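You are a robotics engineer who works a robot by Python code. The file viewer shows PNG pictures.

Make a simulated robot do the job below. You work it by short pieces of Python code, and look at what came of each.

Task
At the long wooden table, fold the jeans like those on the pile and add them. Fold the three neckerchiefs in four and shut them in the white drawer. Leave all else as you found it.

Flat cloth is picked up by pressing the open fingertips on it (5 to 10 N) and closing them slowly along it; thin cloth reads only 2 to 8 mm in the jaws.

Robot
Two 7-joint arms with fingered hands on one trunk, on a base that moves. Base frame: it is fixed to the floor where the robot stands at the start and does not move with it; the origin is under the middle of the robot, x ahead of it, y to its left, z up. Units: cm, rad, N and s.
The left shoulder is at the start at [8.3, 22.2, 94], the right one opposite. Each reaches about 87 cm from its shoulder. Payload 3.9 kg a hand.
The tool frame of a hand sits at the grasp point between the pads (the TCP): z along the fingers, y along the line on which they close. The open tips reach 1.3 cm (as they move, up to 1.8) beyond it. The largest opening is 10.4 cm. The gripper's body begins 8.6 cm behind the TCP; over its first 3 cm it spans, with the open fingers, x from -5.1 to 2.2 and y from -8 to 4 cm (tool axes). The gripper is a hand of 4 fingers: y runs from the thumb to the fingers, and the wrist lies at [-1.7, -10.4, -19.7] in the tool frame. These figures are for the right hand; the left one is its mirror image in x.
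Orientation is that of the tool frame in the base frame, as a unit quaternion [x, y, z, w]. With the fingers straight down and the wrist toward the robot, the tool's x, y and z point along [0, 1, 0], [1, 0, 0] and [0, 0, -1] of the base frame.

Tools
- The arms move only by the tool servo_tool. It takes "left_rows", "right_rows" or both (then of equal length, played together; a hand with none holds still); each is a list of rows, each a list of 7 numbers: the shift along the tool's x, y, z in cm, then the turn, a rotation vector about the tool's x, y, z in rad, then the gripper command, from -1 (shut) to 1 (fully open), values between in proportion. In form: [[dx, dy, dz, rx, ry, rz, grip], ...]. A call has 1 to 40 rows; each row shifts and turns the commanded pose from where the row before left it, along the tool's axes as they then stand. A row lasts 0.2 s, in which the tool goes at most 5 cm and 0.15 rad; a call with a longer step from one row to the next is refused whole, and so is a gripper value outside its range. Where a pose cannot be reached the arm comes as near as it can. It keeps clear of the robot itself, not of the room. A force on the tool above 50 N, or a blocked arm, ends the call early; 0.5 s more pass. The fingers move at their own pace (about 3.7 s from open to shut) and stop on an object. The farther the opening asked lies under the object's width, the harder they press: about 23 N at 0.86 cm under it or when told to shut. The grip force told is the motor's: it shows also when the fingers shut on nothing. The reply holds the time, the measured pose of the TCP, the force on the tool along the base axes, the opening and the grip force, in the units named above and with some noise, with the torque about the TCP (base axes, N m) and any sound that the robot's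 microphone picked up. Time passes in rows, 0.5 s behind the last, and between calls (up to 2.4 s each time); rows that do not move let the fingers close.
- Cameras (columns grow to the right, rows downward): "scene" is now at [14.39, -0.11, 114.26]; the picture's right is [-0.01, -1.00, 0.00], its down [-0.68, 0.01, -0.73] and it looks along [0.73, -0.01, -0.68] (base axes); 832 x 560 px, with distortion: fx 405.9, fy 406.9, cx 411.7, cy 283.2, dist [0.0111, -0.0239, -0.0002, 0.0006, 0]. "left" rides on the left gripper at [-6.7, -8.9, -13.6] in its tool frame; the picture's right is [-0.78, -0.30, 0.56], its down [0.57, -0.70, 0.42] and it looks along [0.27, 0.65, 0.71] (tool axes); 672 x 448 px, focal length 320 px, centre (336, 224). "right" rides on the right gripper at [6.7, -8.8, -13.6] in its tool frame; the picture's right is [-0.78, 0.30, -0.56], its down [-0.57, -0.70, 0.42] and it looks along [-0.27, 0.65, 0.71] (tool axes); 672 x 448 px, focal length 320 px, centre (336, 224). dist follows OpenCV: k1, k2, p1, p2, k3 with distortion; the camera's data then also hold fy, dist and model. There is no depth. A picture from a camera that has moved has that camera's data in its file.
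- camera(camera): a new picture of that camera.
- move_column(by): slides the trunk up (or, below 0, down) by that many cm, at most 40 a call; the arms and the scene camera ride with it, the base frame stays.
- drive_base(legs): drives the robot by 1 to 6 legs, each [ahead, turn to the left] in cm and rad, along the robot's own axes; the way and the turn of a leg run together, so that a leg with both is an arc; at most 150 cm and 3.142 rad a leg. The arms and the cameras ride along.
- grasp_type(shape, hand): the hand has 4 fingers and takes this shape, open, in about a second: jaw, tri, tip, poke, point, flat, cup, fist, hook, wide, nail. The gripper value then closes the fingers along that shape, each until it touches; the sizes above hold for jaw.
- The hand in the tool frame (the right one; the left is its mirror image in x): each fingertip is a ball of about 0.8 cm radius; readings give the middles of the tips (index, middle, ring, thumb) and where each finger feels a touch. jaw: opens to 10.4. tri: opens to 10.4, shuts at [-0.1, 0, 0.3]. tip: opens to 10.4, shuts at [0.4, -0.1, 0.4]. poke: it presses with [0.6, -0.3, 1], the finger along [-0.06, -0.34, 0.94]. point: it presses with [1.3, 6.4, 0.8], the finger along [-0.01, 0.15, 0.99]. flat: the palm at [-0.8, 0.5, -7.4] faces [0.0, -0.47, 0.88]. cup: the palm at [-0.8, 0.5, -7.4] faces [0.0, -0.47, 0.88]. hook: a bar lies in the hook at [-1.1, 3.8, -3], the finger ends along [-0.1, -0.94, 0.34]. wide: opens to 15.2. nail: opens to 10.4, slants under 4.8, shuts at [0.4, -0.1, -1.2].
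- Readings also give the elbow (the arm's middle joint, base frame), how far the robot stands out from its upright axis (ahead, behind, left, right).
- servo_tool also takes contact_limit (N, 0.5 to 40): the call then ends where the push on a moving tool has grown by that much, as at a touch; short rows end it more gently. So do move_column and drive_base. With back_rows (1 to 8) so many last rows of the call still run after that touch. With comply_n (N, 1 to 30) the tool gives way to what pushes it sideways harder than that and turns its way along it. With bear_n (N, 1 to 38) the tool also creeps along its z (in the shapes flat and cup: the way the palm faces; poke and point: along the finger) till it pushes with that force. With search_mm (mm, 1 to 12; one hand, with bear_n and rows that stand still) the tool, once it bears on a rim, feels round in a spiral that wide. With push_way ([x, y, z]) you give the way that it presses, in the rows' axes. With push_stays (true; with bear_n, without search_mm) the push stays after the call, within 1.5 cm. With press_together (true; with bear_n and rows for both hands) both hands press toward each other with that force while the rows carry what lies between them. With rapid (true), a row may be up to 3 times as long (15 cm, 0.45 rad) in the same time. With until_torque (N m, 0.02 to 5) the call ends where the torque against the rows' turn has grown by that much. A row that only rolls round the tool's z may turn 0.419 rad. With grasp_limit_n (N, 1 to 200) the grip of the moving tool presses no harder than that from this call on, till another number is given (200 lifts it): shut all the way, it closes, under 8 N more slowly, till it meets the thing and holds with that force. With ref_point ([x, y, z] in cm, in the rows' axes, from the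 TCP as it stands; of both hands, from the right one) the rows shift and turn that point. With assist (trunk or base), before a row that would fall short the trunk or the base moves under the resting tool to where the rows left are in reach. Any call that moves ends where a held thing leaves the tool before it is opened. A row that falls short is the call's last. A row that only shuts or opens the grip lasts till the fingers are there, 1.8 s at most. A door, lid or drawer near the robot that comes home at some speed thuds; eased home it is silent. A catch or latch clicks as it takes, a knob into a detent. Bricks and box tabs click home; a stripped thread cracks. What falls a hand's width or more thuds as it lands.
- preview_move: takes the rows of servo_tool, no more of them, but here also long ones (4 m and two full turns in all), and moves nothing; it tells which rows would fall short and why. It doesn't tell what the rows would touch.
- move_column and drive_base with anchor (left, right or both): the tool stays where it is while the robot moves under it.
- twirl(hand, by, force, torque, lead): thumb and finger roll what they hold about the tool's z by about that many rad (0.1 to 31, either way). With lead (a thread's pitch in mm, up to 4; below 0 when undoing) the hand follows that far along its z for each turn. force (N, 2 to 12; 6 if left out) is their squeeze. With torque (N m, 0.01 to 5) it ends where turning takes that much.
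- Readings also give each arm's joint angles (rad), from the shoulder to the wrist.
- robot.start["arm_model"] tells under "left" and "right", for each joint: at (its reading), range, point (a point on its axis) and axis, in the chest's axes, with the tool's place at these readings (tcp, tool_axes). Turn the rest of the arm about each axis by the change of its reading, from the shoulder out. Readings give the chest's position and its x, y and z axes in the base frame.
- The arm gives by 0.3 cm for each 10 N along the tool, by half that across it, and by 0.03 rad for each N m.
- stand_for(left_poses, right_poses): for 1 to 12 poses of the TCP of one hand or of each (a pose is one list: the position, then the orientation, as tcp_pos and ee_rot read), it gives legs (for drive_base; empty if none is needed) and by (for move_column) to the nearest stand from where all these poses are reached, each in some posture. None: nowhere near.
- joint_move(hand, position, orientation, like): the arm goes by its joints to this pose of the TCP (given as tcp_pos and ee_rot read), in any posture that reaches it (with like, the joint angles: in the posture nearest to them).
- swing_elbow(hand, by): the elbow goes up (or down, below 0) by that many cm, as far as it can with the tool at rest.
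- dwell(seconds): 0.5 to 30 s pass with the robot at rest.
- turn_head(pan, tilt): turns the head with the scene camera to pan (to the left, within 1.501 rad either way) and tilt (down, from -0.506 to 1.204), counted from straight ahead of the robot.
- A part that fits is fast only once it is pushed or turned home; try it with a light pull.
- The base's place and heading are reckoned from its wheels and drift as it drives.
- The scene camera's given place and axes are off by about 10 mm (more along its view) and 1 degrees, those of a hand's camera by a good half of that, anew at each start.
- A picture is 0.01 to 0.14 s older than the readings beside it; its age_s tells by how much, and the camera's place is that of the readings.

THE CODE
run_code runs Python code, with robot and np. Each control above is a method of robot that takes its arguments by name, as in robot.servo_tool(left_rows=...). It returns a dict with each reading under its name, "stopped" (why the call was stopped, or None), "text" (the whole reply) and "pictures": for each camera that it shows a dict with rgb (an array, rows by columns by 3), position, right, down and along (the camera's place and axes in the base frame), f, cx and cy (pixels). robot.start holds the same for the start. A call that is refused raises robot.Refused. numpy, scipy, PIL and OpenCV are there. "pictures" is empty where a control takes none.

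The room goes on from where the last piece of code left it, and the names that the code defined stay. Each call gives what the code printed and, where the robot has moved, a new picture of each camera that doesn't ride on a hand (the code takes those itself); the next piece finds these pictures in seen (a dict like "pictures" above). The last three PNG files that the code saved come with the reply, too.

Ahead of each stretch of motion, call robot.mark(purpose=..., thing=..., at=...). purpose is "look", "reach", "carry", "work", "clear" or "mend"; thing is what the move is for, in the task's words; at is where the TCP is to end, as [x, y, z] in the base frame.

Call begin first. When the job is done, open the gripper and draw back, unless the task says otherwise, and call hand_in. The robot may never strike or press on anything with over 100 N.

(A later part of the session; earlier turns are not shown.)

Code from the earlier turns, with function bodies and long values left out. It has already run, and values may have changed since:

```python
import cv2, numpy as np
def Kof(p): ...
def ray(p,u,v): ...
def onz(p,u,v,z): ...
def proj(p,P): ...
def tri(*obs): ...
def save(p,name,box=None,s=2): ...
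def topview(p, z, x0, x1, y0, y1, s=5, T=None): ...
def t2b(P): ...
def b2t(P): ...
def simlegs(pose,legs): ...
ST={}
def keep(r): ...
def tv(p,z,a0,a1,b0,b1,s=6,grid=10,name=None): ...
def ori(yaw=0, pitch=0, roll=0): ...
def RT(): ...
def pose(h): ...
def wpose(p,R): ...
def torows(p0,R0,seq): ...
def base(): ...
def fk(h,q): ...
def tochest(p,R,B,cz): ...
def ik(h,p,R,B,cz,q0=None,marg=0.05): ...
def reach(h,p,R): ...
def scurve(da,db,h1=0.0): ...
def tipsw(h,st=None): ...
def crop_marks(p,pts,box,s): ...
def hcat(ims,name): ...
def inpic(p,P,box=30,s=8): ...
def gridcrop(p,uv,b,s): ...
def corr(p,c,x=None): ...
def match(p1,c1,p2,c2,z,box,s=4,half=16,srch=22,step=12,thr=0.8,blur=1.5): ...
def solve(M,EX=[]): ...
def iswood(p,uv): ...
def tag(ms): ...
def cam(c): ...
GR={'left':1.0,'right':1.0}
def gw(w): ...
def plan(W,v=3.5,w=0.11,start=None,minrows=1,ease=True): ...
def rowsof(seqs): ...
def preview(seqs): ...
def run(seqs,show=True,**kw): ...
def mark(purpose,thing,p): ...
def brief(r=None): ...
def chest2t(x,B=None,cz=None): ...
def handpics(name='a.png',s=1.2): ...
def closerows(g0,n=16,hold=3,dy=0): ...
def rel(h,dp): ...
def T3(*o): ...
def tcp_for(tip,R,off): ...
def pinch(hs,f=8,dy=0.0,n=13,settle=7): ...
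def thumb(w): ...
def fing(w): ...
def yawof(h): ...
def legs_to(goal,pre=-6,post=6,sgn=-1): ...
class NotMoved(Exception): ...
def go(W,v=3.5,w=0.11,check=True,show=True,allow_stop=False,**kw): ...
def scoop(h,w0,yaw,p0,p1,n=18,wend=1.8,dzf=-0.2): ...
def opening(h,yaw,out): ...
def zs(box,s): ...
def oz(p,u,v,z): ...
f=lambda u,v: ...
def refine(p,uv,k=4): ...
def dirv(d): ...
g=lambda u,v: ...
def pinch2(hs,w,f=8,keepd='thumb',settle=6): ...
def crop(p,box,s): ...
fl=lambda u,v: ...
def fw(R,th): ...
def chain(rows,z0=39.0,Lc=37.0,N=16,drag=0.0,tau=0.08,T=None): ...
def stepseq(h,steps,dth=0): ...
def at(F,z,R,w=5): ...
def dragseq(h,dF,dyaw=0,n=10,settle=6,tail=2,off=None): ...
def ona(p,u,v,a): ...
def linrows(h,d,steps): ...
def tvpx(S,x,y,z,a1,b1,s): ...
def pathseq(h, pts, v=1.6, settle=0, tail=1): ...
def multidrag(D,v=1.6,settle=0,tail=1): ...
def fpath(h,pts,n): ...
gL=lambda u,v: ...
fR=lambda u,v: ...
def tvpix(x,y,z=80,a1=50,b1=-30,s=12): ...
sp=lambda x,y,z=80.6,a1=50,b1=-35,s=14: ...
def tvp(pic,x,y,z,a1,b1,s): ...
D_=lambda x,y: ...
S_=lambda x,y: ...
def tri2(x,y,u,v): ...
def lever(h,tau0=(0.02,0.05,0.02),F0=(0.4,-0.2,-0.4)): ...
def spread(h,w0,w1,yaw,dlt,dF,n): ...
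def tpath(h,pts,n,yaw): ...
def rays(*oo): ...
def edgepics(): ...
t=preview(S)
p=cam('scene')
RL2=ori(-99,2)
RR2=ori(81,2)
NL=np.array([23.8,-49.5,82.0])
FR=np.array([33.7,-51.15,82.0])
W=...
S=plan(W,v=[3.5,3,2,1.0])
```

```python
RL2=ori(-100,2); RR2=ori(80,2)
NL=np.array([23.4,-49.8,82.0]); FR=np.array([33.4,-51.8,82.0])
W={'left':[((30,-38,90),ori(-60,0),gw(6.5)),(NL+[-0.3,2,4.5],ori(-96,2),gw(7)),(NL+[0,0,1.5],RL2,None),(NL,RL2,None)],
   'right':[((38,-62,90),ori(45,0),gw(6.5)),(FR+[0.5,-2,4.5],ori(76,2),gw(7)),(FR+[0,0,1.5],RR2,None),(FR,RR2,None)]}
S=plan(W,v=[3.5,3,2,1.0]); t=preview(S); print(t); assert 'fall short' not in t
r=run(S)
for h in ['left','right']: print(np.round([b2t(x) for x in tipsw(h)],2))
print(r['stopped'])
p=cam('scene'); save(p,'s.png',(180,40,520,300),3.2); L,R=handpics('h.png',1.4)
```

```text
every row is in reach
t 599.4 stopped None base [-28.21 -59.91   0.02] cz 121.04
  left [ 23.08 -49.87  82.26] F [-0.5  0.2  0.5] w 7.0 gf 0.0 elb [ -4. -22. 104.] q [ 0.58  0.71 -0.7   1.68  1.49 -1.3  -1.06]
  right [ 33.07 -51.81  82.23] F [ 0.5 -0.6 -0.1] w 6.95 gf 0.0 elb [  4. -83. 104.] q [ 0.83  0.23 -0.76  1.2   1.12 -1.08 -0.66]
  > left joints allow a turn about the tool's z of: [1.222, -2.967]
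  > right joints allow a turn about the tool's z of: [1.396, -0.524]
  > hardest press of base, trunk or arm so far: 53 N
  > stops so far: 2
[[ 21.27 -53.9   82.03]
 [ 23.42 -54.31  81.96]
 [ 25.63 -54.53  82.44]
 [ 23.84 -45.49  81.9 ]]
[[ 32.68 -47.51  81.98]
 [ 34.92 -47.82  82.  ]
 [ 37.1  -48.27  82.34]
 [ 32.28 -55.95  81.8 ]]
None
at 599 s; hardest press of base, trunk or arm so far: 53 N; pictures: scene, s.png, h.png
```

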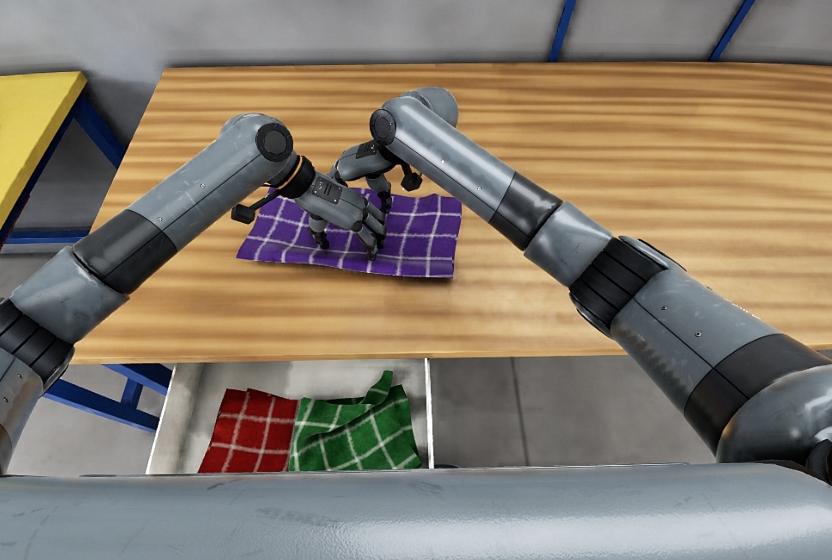

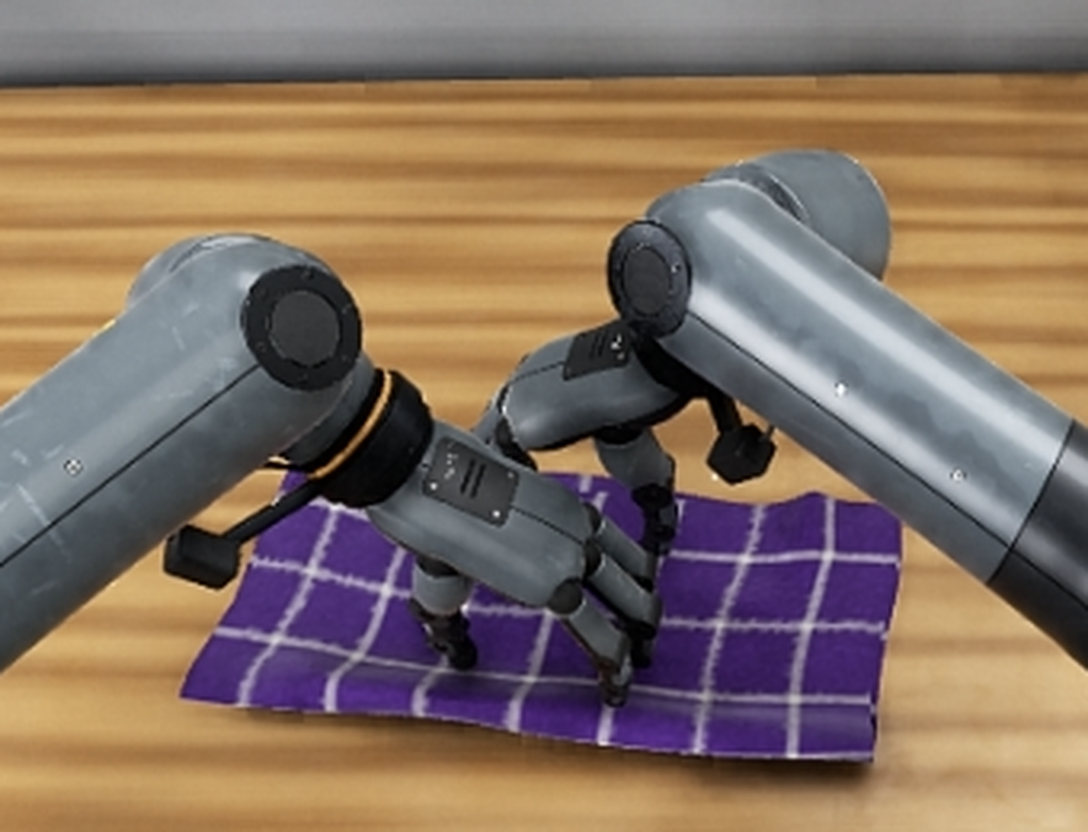

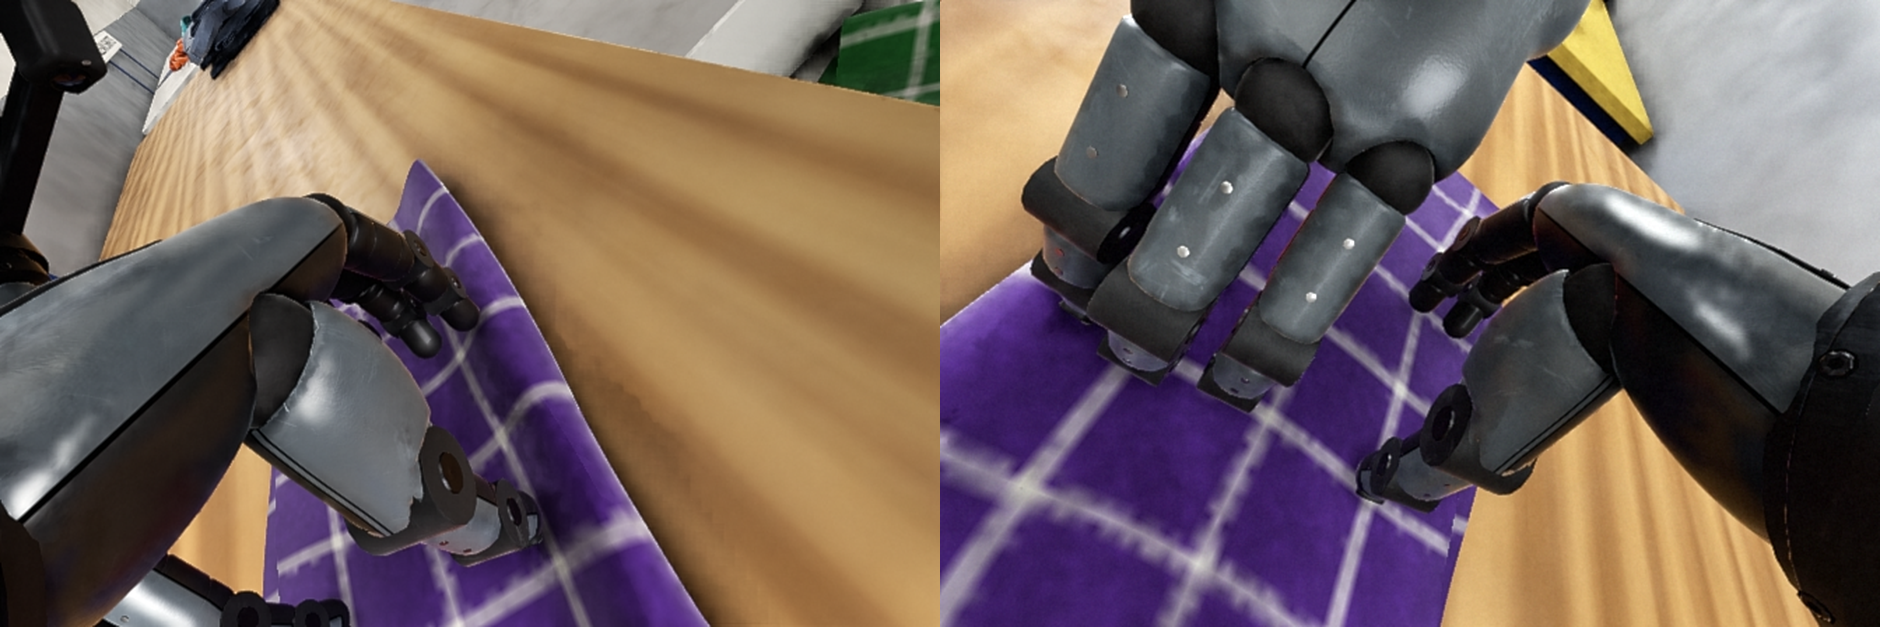

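```python
mark('work','purple neckerchief',(33.1,-51.8,81.1))
r=pinch(['left','right'],f=9,n=15,settle=9)
for k in range(2):
    if r['stopped'] and 'held thing' in str(r['stopped']):
        for h in ('left','right'): GR[h]=gw(ST[h+'_gripper_width'])
        r=pinch(['left','right'],f=9,n=max(4,int(2.2*max(ST['left_gripper_width'],ST['right_gripper_width']))),settle=1)
for h in ['left','right']: print(np.round([b2t(x) for x in tipsw(h)],2))
p=cam('scene'); tv(p,80.5,10,46,-75,-25,20,5,'t.png'); L,R=handpics('h.png',1.4)
```

```text
t 603.0 stopped stopped in row 12 (right hand): the held thing left the tool; the commanded pose is now the measured one base [-28.21 -59.91   0.02] cz 121.04
  left [ 23.13 -49.94  81.1 ] F [-0.5 -0.7  3.2] w 5.7 gf 0.1 elb [ -4. -22. 103.] q [ 0.58  0.7  -0.71  1.66  1.47 -1.29 -1.08]
  right [ 33.14 -51.64  81.27] F [1.  0.5 2.6] w 6.03 gf 0.0 elb [  4. -82. 103.] q [ 0.83  0.22 -0.76  1.16  1.12 -1.06 -0.68]
  > left_mean force: [-1.03, 0.51, 6.59]
  > right_mean force: [0.84, -0.57, 6.6]
  > left joints allow a turn about the tool's z of: [1.222, -2.967]
  > right joints allow a turn about the tool's z of: [1.396, -0.524]
  > hardest press of base, trunk or arm so far: 53 N
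  > stops so far: 2
  > stopped in row 12 (right hand): the held thing left the tool; the commanded pose is now the measured one
t 605.0 stopped stopped in row 3 (right hand): the held thing left the tool; the commanded pose is now the measured one base [-28.21 -59.91   0.02] cz 121.05
  left [ 23.16 -50.04  81.03] F [-0.7 -0.7  3. ] w 5.05 gf 0.0 elb [ -4. -22. 103.] q [ 0.58  0.69 -0.72  1.65  1.47 -1.29 -1.08]
  right [ 33.21 -51.55  81.27] F [0.5 1.2 4. ] w 5.28 gf 0.1 elb [  4. -82. 104.] q [ 0.84  0.21 -0.76  1.15  1.12 -1.06 -0.68]
  > left_mean force: [-0.75, -0.07, 6.91]
  > right_mean force: [0.61, -1.28, 6.75]
  > left joints allow a turn about the tool's z of: [1.047, -2.793]
  > right joints allow a turn about the tool's z of: [1.396, -0.524]
  > hardest press of base, trunk or arm so far: 53 N
  > stops so far: 2
  > stopped in row 3 (right hand): the held thing left the tool; the commanded pose is now the measured one
t 612.6 stopped None base [-28.21 -59.91   0.02] cz 121.07
  left [ 23.18 -50.17  80.97] F [-0.9  0.1  9.9] w 0.93 gf 23.0 elb [ -4. -22. 103.] q [ 0.58  0.68 -0.71  1.64  1.47 -1.28 -1.09]
  right [ 33.18 -51.51  81.12] F [-0.1  0.6  9. ] w 0.55 gf 23.1 elb [  4. -82. 104.] q [ 0.84  0.21 -0.76  1.14  1.13 -1.05 -0.69]
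  > left_mean force: [-0.48, -0.97, 8.75]
  > right_mean force: [0.42, -0.52, 8.42]
  > left joints allow a turn about the tool's z of: [1.047, -2.793]
  > right joints allow a turn about the tool's z of: [1.396, -0.524]
  > hardest press of base, trunk or arm so far: 53 N
  > stops so far: 2
[[ 22.09 -51.21  80.71]
 [ 24.1  -51.5   80.73]
 [ 26.01 -51.69  80.95]
 [ 23.27 -49.66  80.96]]
[[ 32.5  -50.46  80.69]
 [ 34.44 -50.6   80.88]
 [ 36.2  -51.51  81.02]
 [ 33.06 -51.98  81.08]]
at 613 s; hardest press of base, trunk or arm so far: 53 N; pictures: scene, t.png, h.png
```

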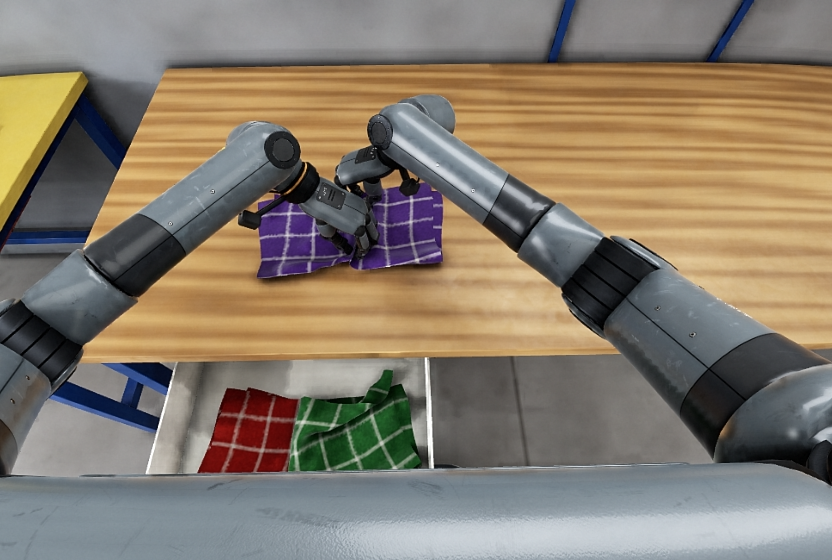

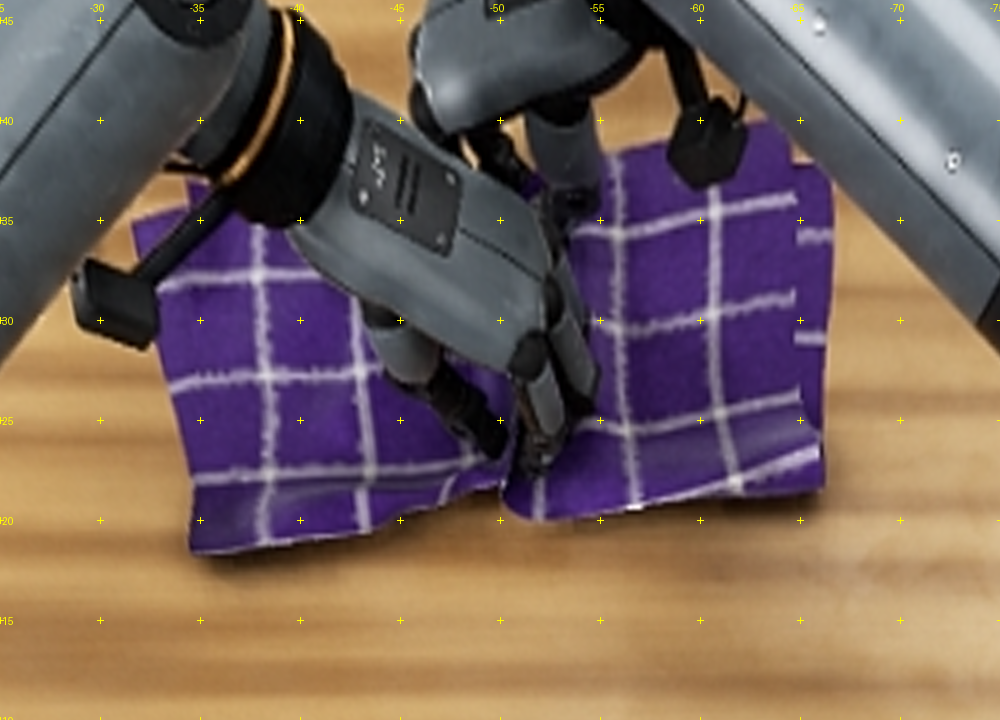

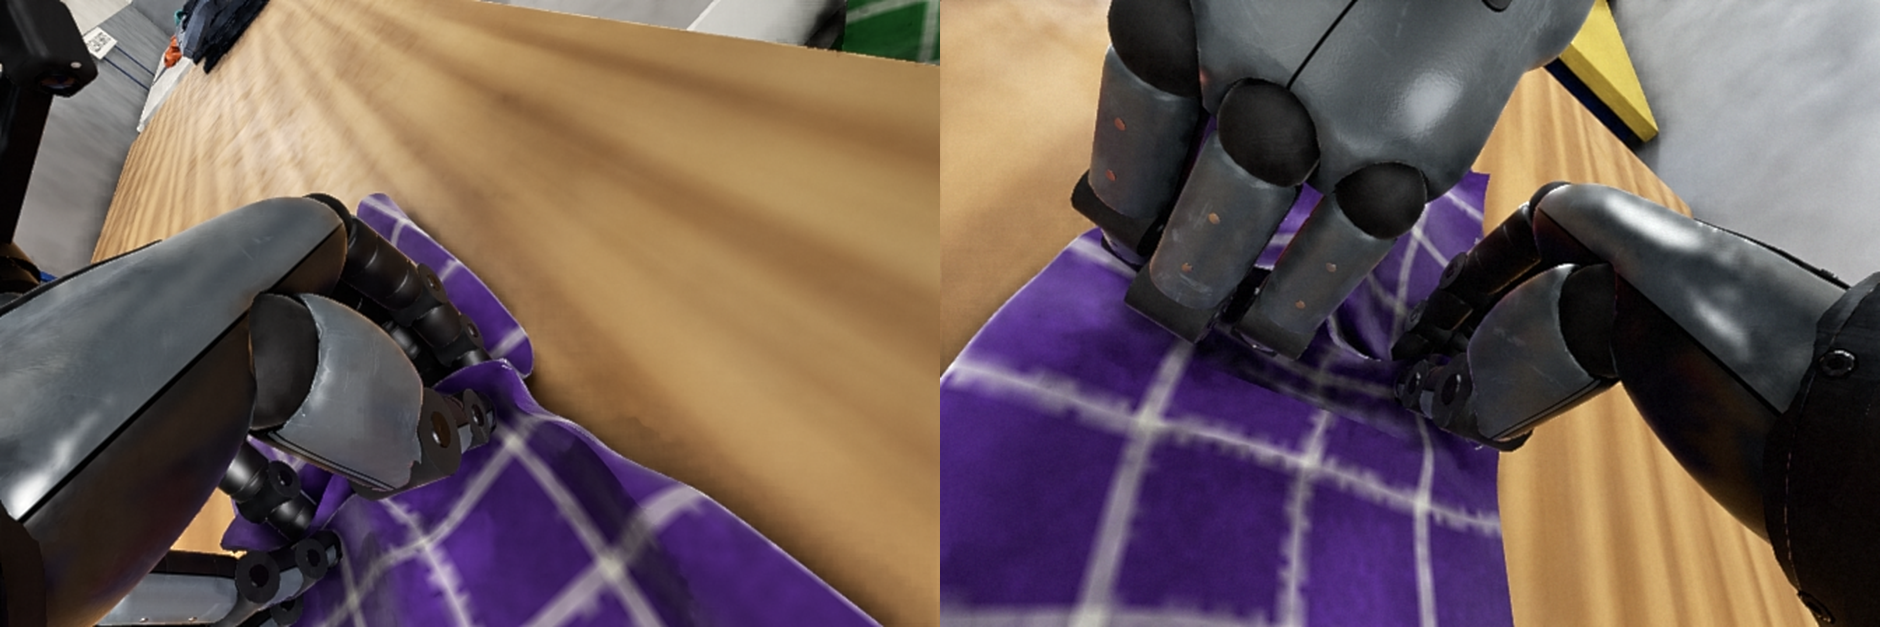

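```python
pl,_=pose('left'); pr,_=pose('right')
mark('work','purple neckerchief',pr+[0,0,18])
r=go({'left':[(pl+[0,0,3],None),(pl+[0,0,8],None)],'right':[(pr+[0,0,3],None),(pr+[0,0,8],None)]},v=[1.0,1.6])
p=cam('scene'); save(p,'s.png',(220,80,500,300),4); L,R=handpics('h.png',1.4)
```

```text
t 614.7 stopped None base [-28.21 -59.91   0.02] cz 121.07
  left [ 23.24 -50.07  88.56] F [-0.3  0.3 -0.5] w 0.88 gf 23.0 elb [ -3. -21. 105.] q [ 0.63  0.75 -0.63  1.78  1.53 -1.38 -0.95]
  right [ 33.27 -51.58  88.5 ] F [ 0.2 -0.4 -0.5] w 0.15 gf 22.9 elb [  5. -84. 105.] q [ 0.88  0.27 -0.71  1.31  1.12 -1.19 -0.56]
  > left joints allow a turn about the tool's z of: [1.222, -2.443]
  > right joints allow a turn about the tool's z of: [1.396, -0.698]
  > hardest press of base, trunk or arm so far: 53 N
  > stops so far: 2
at 615 s; hardest press of base, trunk or arm so far: 53 N; pictures: scene, s.png, h.png
```

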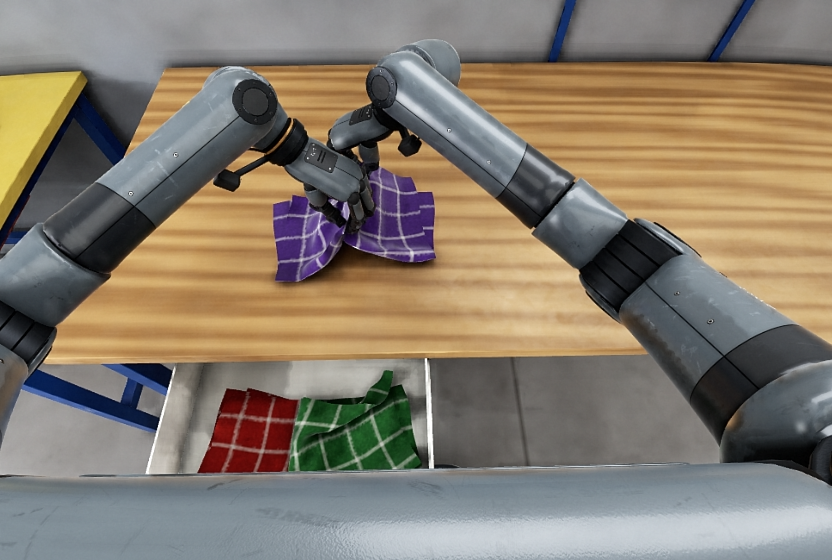

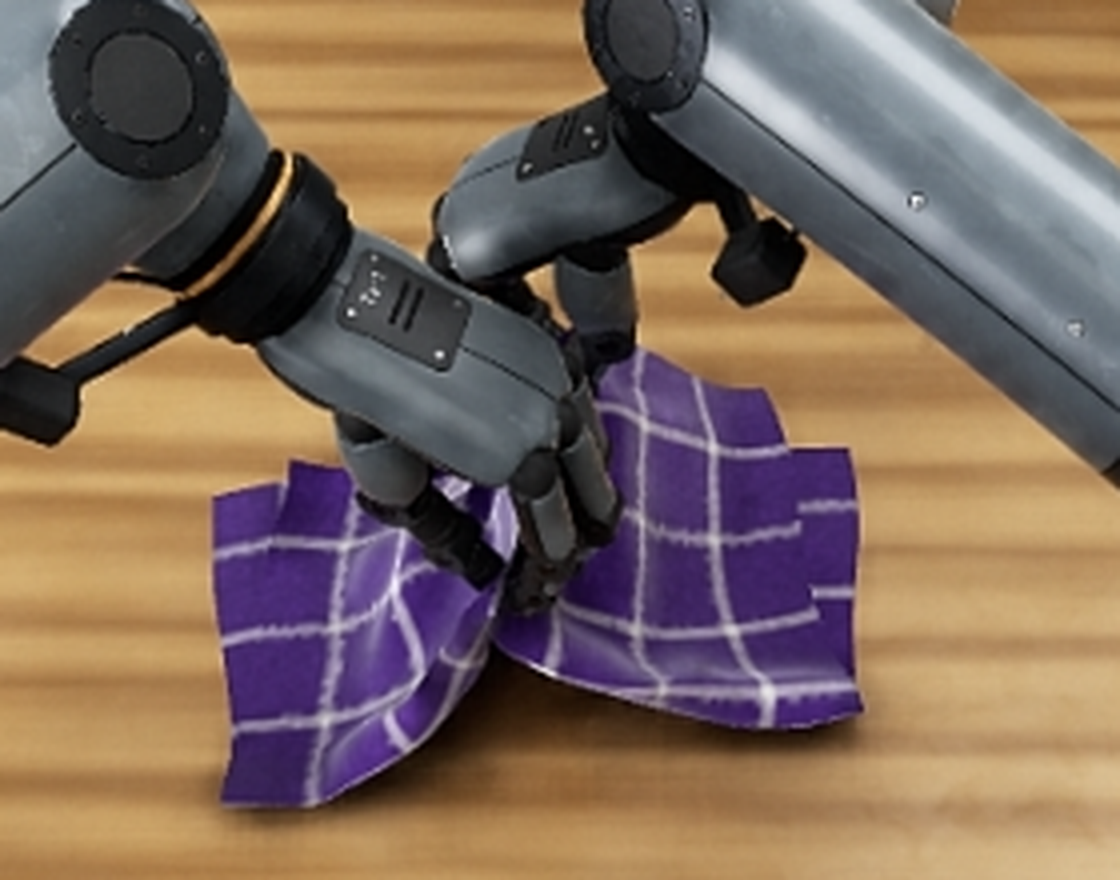

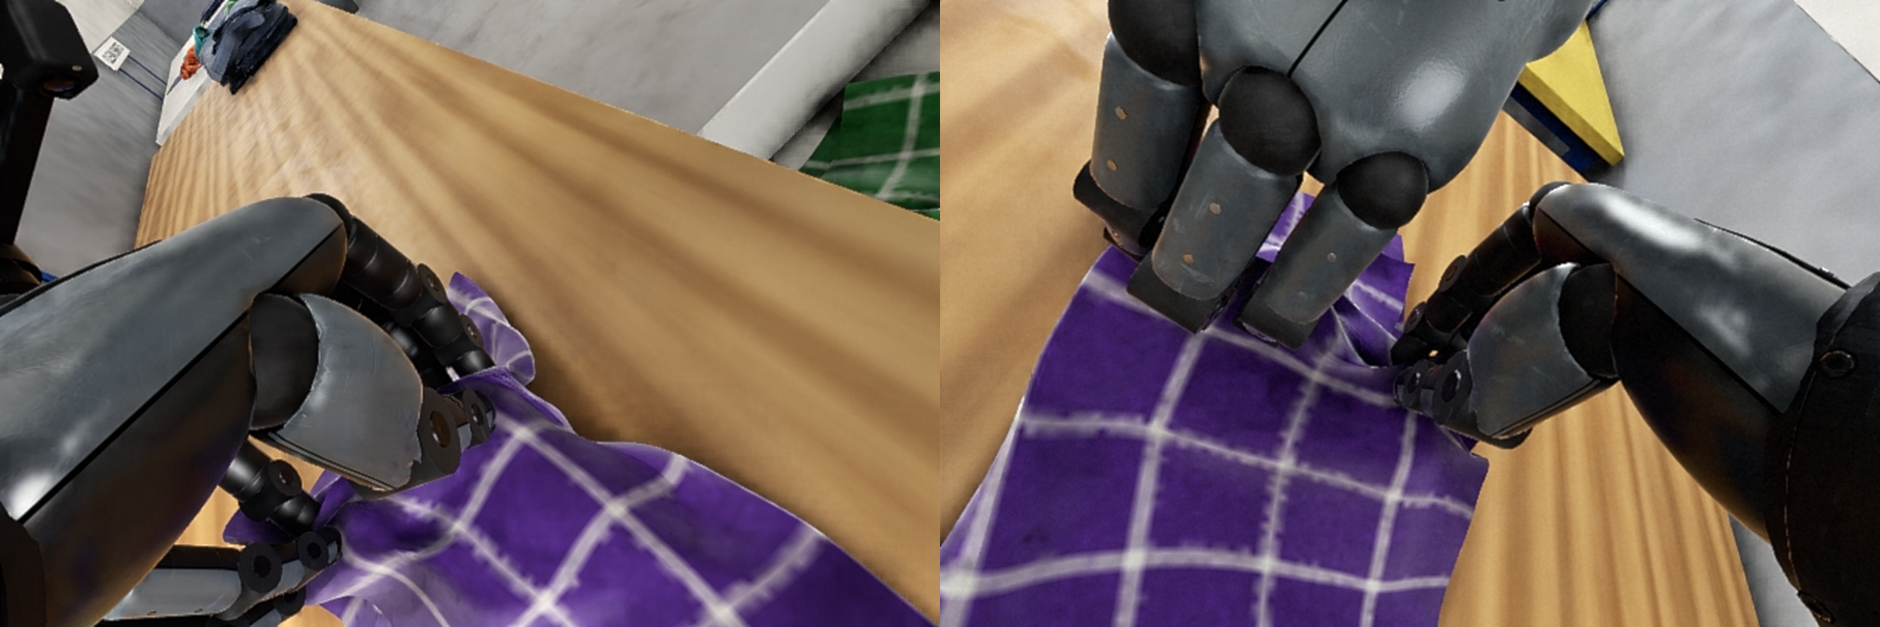

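```python
pl,_=pose('left'); pr,_=pose('right')
r=go({'left':[((pl[0],pl[1],102.5),None)],'right':[((pr[0]-0.4,pr[1],100.3),None)]},v=1.8)
p=cam('scene'); save(p,'s.png',(220,60,500,300),4); L,R=handpics('h.png',1.4)
```

```text
t 617.3 stopped None base [-28.21 -59.91   0.02] cz 121.07
  left [ 23.27 -50.07 102.42] F [ 0.3 -0.3 -1. ] w 0.85 gf 22.9 elb [ -0. -20. 110.] q [ 0.8   0.81 -0.48  1.88  1.7  -1.56 -0.75]
  right [ 32.85 -51.6  100.41] F [-0.3 -0.2  0.1] w 0.12 gf 23.6 elb [  7. -84. 109.] q [ 1.    0.32 -0.62  1.46  1.18 -1.38 -0.41]
  > left joints allow a turn about the tool's z of: [1.396, -2.269]
  > right joints allow a turn about the tool's z of: [1.396, -0.873]
  > hardest press of base, trunk or arm so far: 53 N
  > stops so far: 2
at 618 s; hardest press of base, trunk or arm so far: 53 N; pictures: scene, s.png, h.png
```

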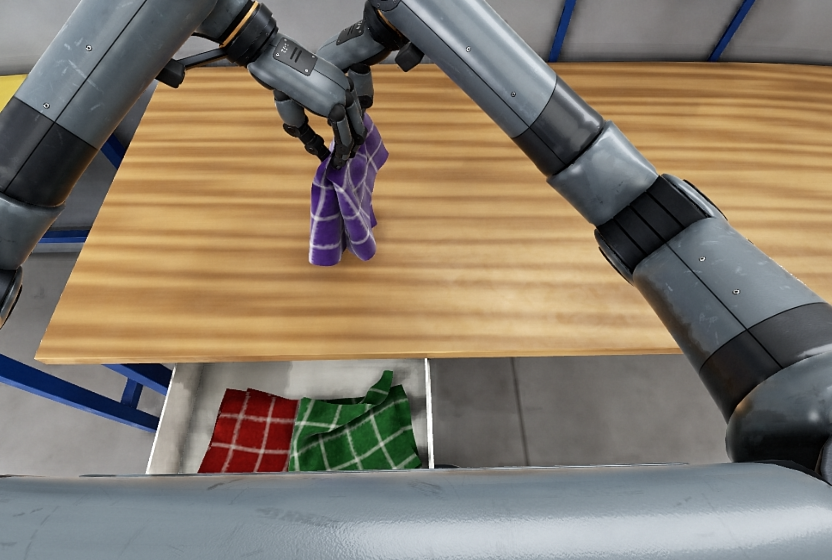

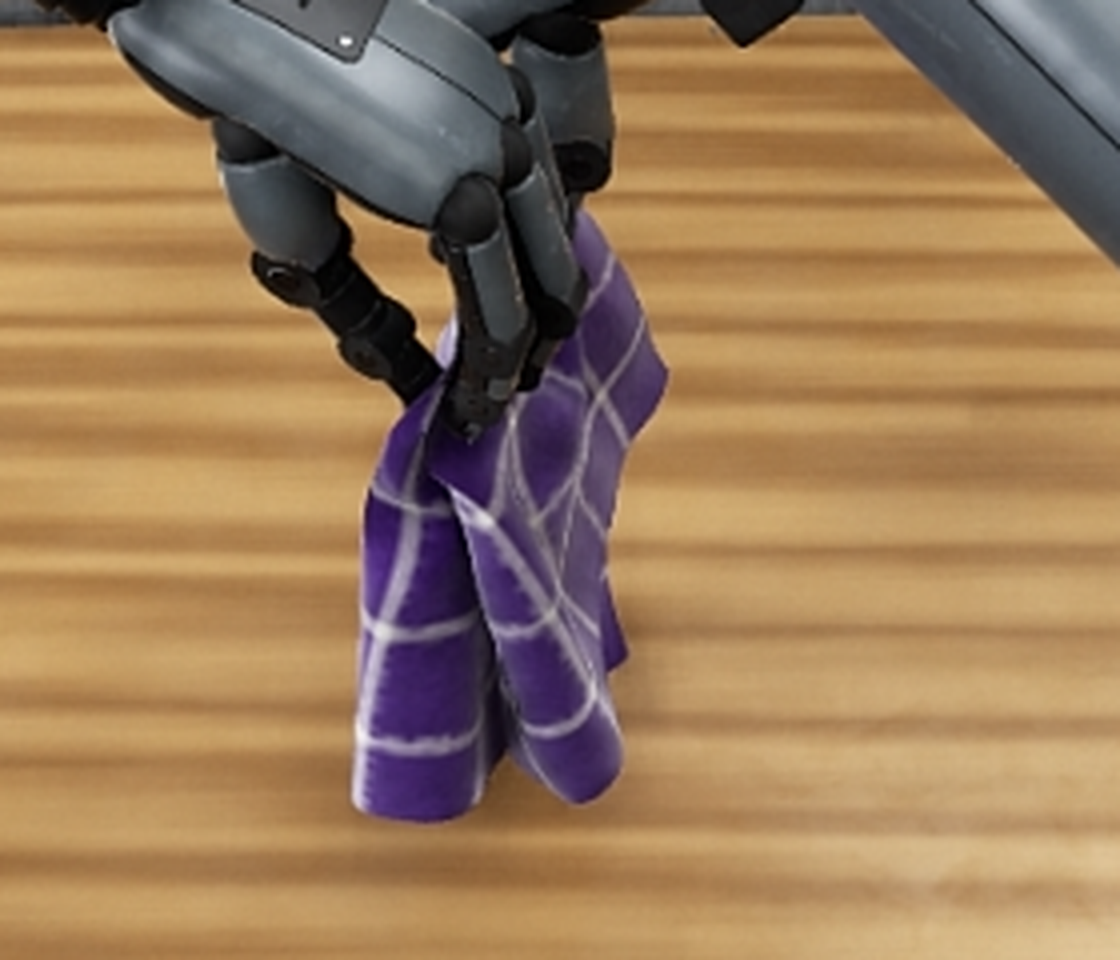

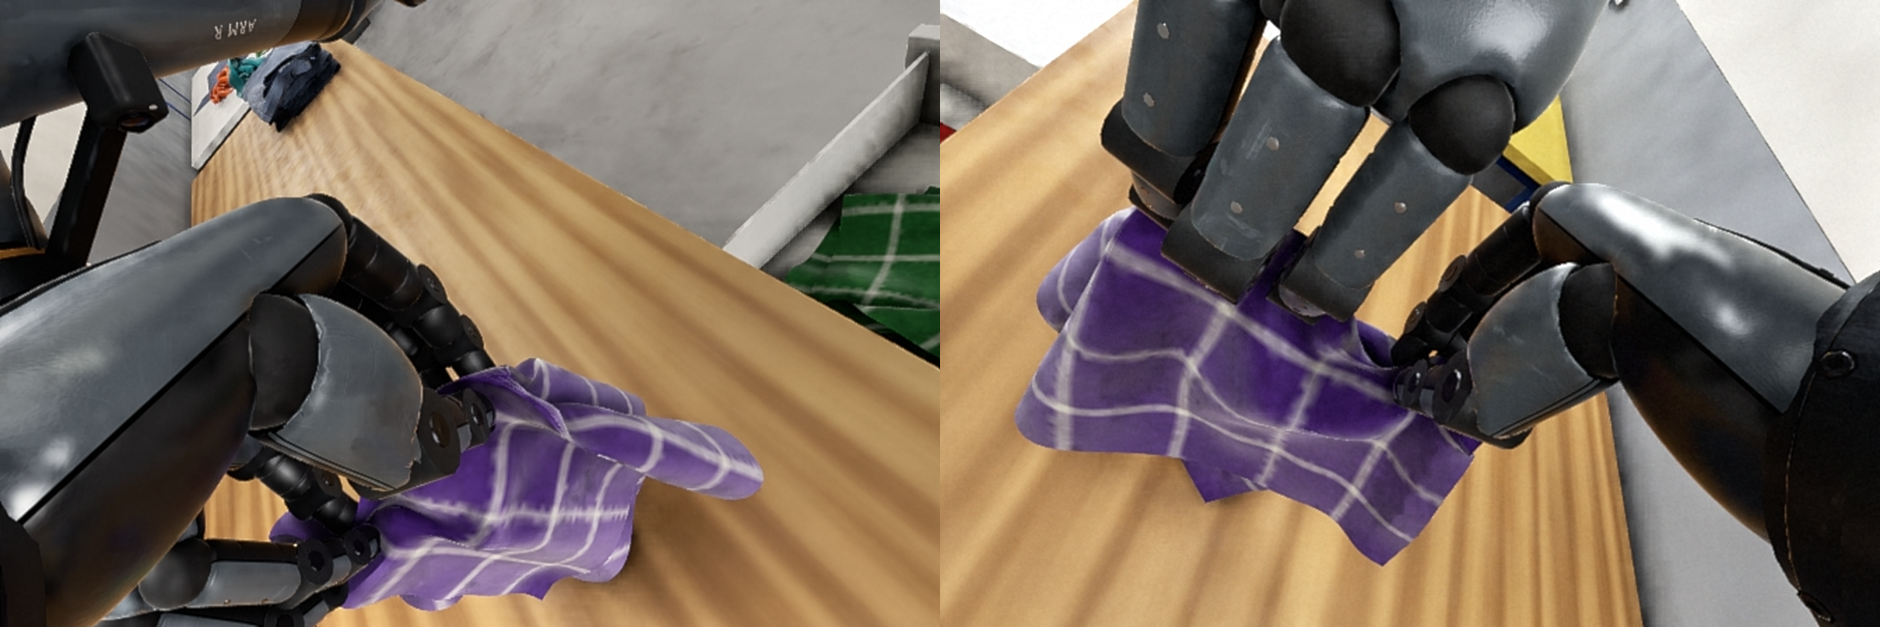

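```python
S_=lambda x,y:(p,220+x/4-0.375,60+y/4-0.375)
for nm,a,b in [('inner corner?',fR(1205,501),S_(611,670)),('inner corner b',fR(1205,501),S_(627,657)),('outer far corner R',fR(1382,565),S_(668,375)),('outer far corner R2',fR(1382,565),S_(628,445)),('tube R end L7',fR(1063,412),S_(595,690)),('L inner',gL(543,599),fR(1205,501)),('L inner s',gL(543,599),S_(627,657)),('tube L',gL(722,468),S_(372,742))]:
    X,e=T3(a,b); print(nm,np.round(X,1),e)
save(L,'l.png',(170,230,570,448),3.4); save(R,'r.png',(40,130,420,420),3.4)
```

```text
inner corner? [ 30.2 -53.8  79. ] [0.3, 0.3]
inner corner b [ 29.9 -54.4  80.4] [0.0, 0.0]
outer far corner R [ 39.4 -56.4  88.3] [0.05, 0.05]
outer far corner R2 [ 46.1 -54.   77.3] [0.62, 0.62]
tube R end L7 [ 21.1 -54.3  89.7] [0.0, 0.0]
L inner [ 33.3 -51.9  75.6] [2.96, 2.96]
L inner s [ 39.8 -52.8  67.4] [0.18, 0.18]
tube L [ 18.1 -46.2  90.5] [0.02, 0.02]
at 618 s; hardest press of base, trunk or arm so far: 53 N; pictures: l.png, r.png
```

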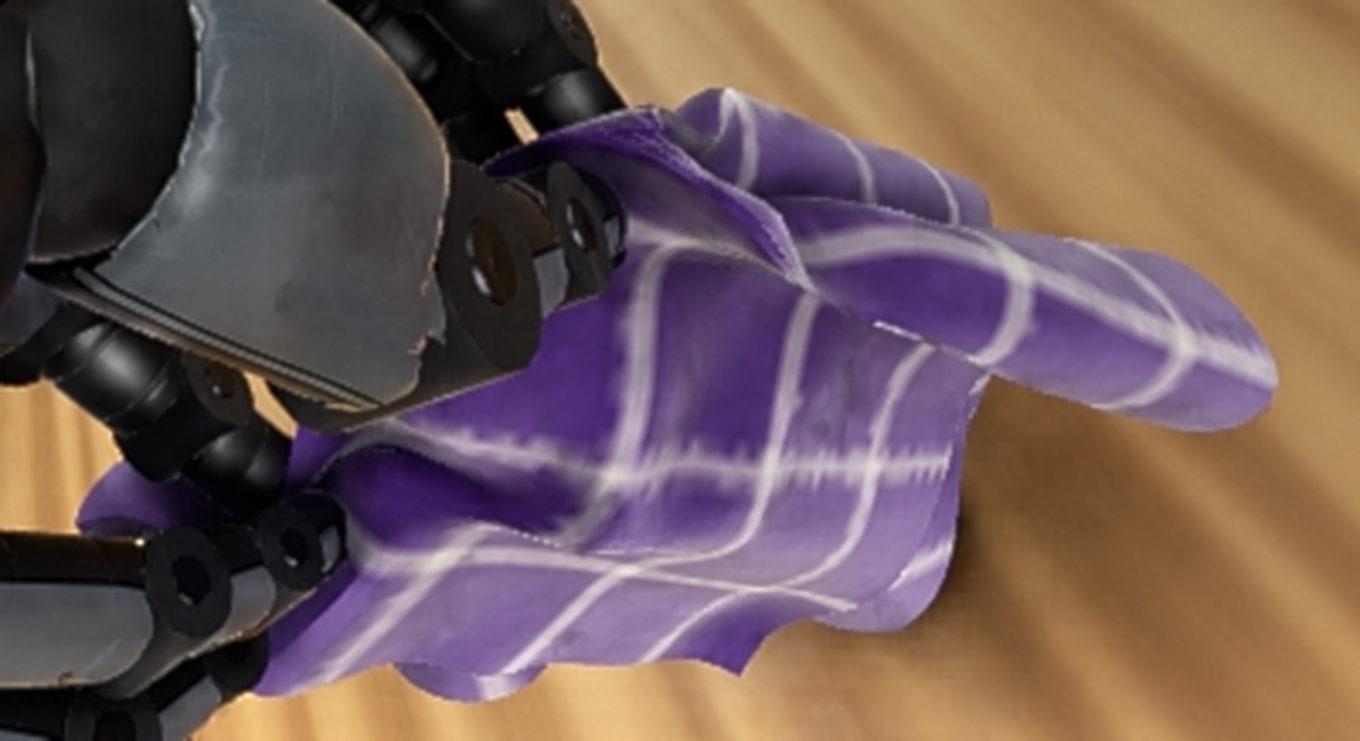

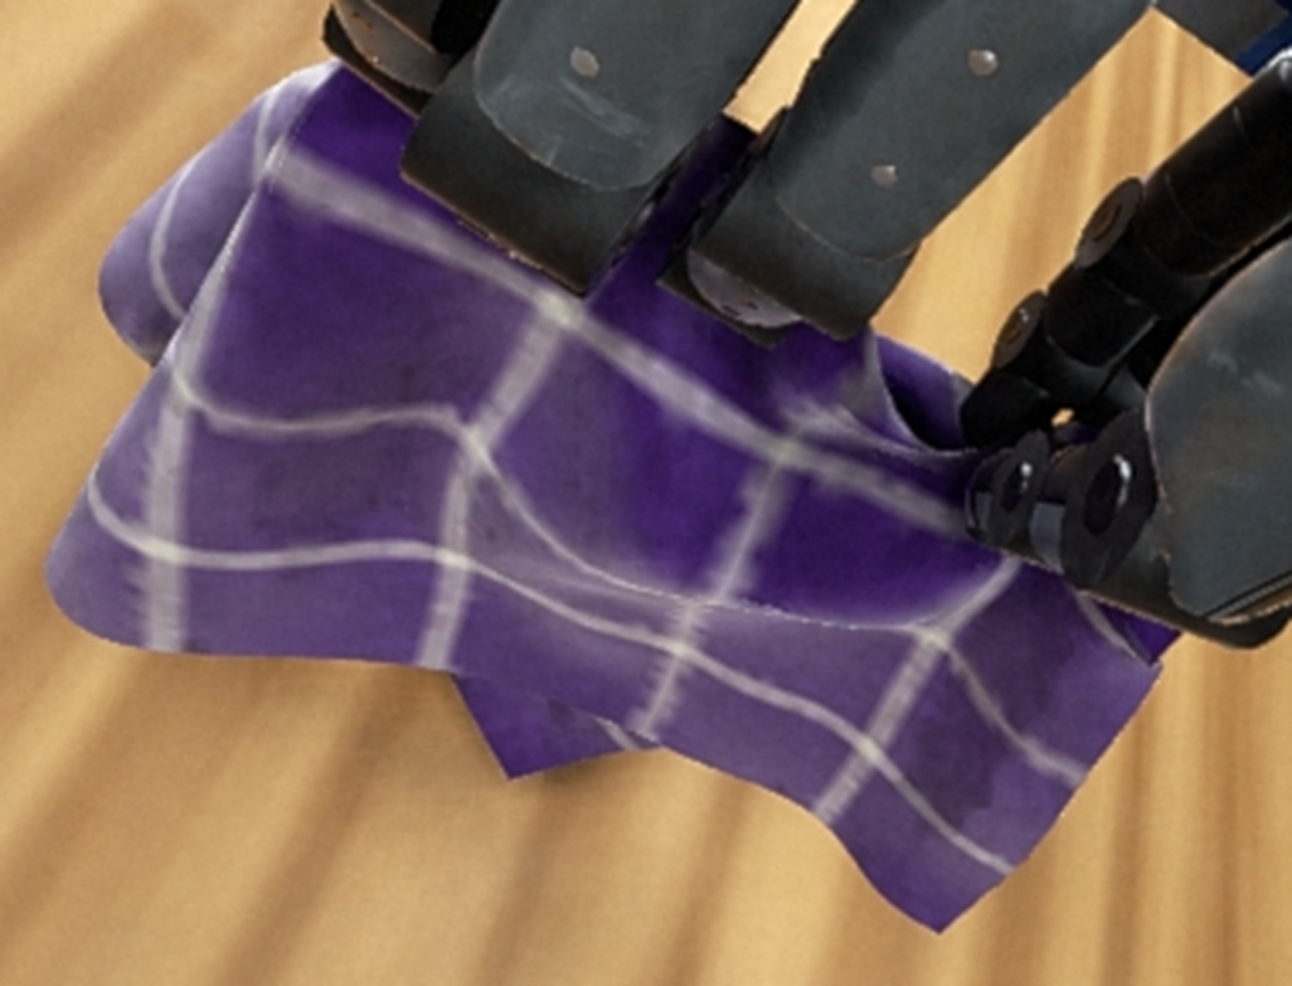

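```python
pl,Rl=pose('left'); pr,Rr=pose('right')
NL2=np.array([13.5,-50.1,105.5]); u=dirv(-10); th=np.radians(30)
FR2=NL2+9.8*(u*np.cos(th)-np.array([0,0,np.sin(th)]))
RR3=ori(80,2,25)
print(FR2,RR3.apply([0,0,1]))
W={'left':[(pl+[-3,0,2.5],None),(NL2,None)],'right':[(pr+[-3.2,0,2.0],ori(80,2,7)),(FR2,RR3)]}
S=plan(W,v=1.8,w=0.07); t=preview(S); print(t); assert 'fall short' not in t
mark('mend','purple neckerchief',FR2)
r=run(S)
p=cam('scene'); save(p,'s.png',(220,60,500,360),3.6); L,R=handpics('h.png',1.4)
```

```text
[ 21.86 -51.57 100.6 ] [-0.41  0.1  -0.91]
every row is in reach
t 620.0 stopped None base [-28.21 -59.91   0.02] cz 121.07
  left [ 13.41 -50.09 105.37] F [ 0.6 -0.2 -1.3] w 0.82 gf 23.3 elb [ -5. -16. 110.] q [ 0.63  0.95 -0.33  2.27  1.79 -1.54 -0.55]
  right [ 21.88 -51.57 100.61] F [-0.3 -0.1  0.9] w 0.15 gf 23.2 elb [  4. -86. 105.] q [ 0.85  0.31 -0.52  1.63  1.43 -1.58 -0.16]
  > left joints allow a turn about the tool's z of: [2.793, -0.524]
  > right joints allow a turn about the tool's z of: [1.571, -1.222]
  > hardest press of base, trunk or arm so far: 53 N
  > stops so far: 2
at 621 s; hardest press of base, trunk or arm so far: 53 N; pictures: scene, s.png, h.png
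```

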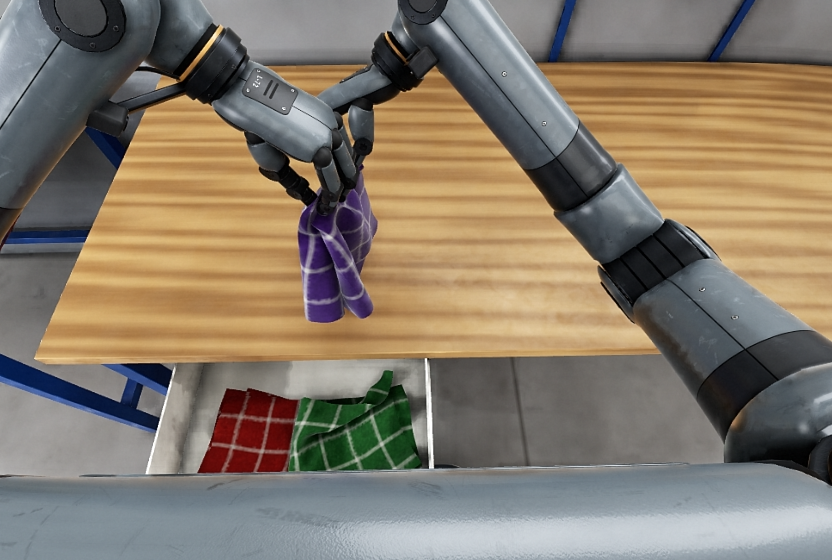

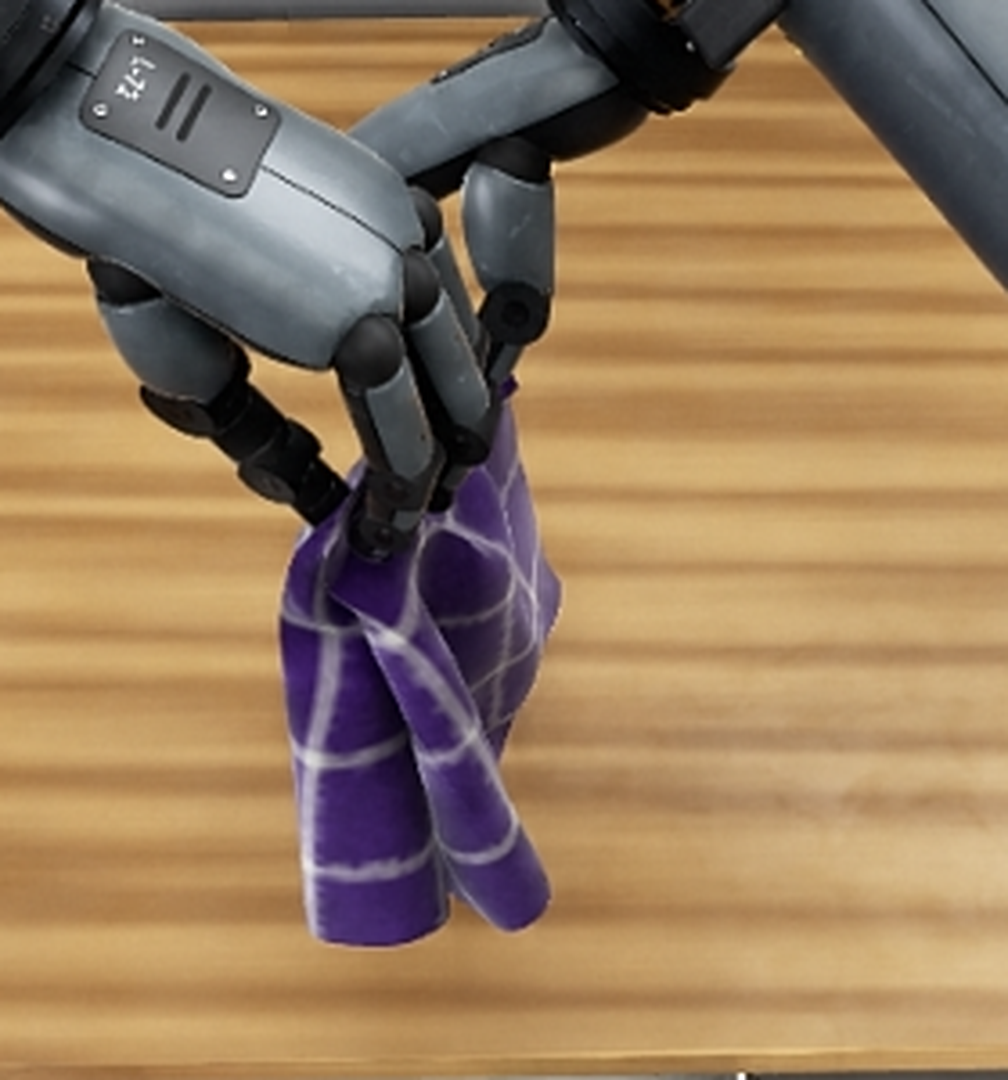

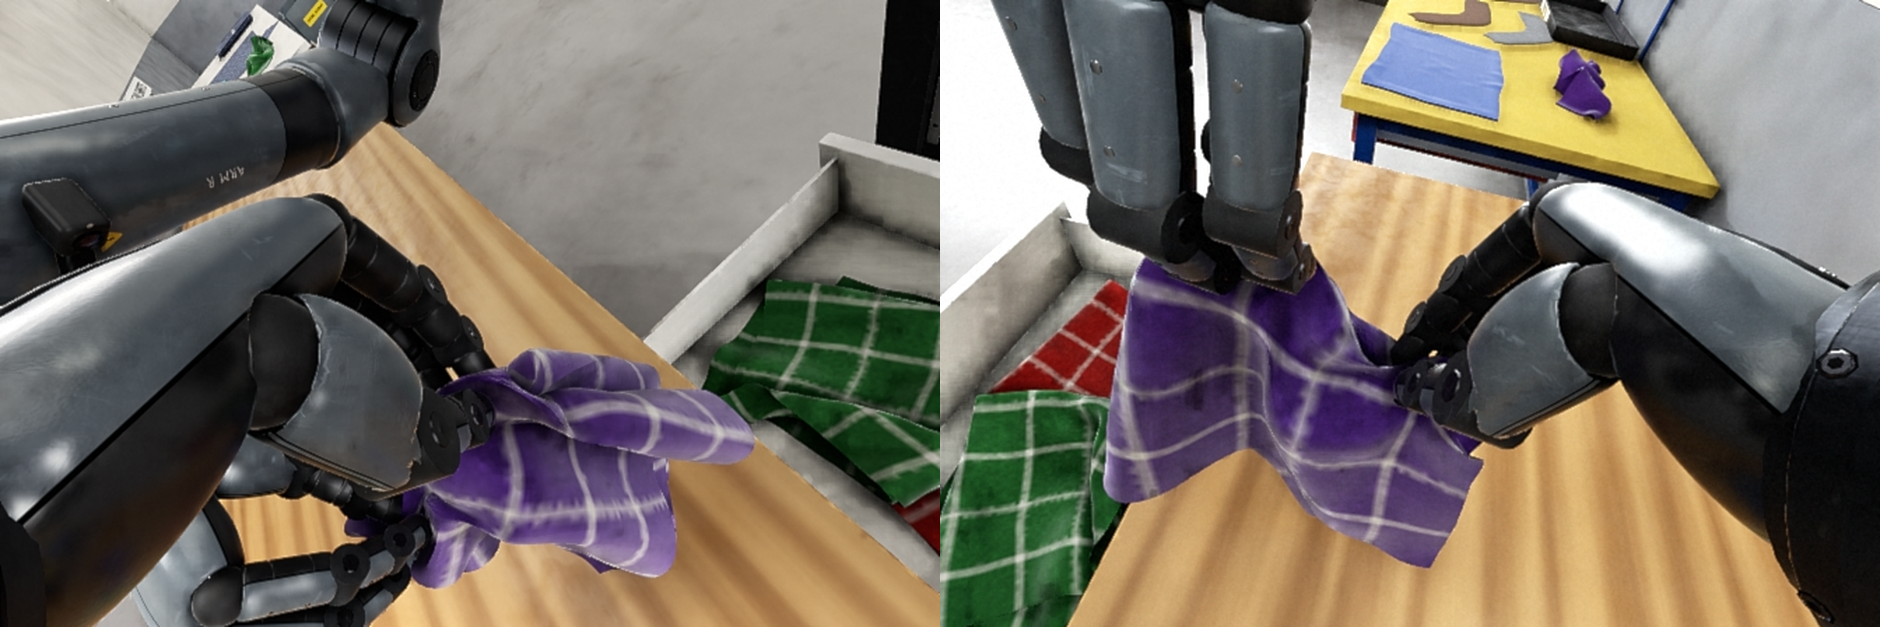

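```python
pr,Rr=pose('right'); z=Rr.apply([0,0,1])
s=[(pr+z*d,Rr,gw(w)) for d,w in [(0.1,0.6),(0.2,1.2),(0.4,1.8),(0.8,2.4),(1.3,3.0),(1.9,3.5),(2.4,3.5),(2.6,3.5)]]
t=preview({'right':s}); print(t); assert 'fall short' not in t
mark('mend','purple neckerchief',s[-1][0])
r=run({'right':s})
p=cam('scene'); save(p,'s.png',(220,60,500,360),3.6); L,R=handpics('h.png',1.4); save(R,'r.png',(100,140,420,440),3.6)
```

```text
every row is in reach
t 622.9 stopped None base [-28.21 -59.91   0.02] cz 121.07
  left [ 13.43 -50.08 105.41] F [-0.2 -0.   0. ] w 0.82 gf 23.1 elb [ -5. -16. 110.] q [ 0.63  0.95 -0.33  2.27  1.79 -1.54 -0.55]
  right [ 20.84 -51.32  98.22] F [ 0.5 -0.6 -0.2] w 3.48 gf 0.1 elb [  3. -86. 104.] q [ 0.8   0.31 -0.55  1.66  1.4  -1.55 -0.17]
  > right joints allow a turn about the tool's z of: [1.222, -1.222]
  > hardest press of base, trunk or arm so far: 53 N
  > stops so far: 2
at 624 s; hardest press of base, trunk or arm so far: 53 N; pictures: scene, s.png, h.png, r.png
```

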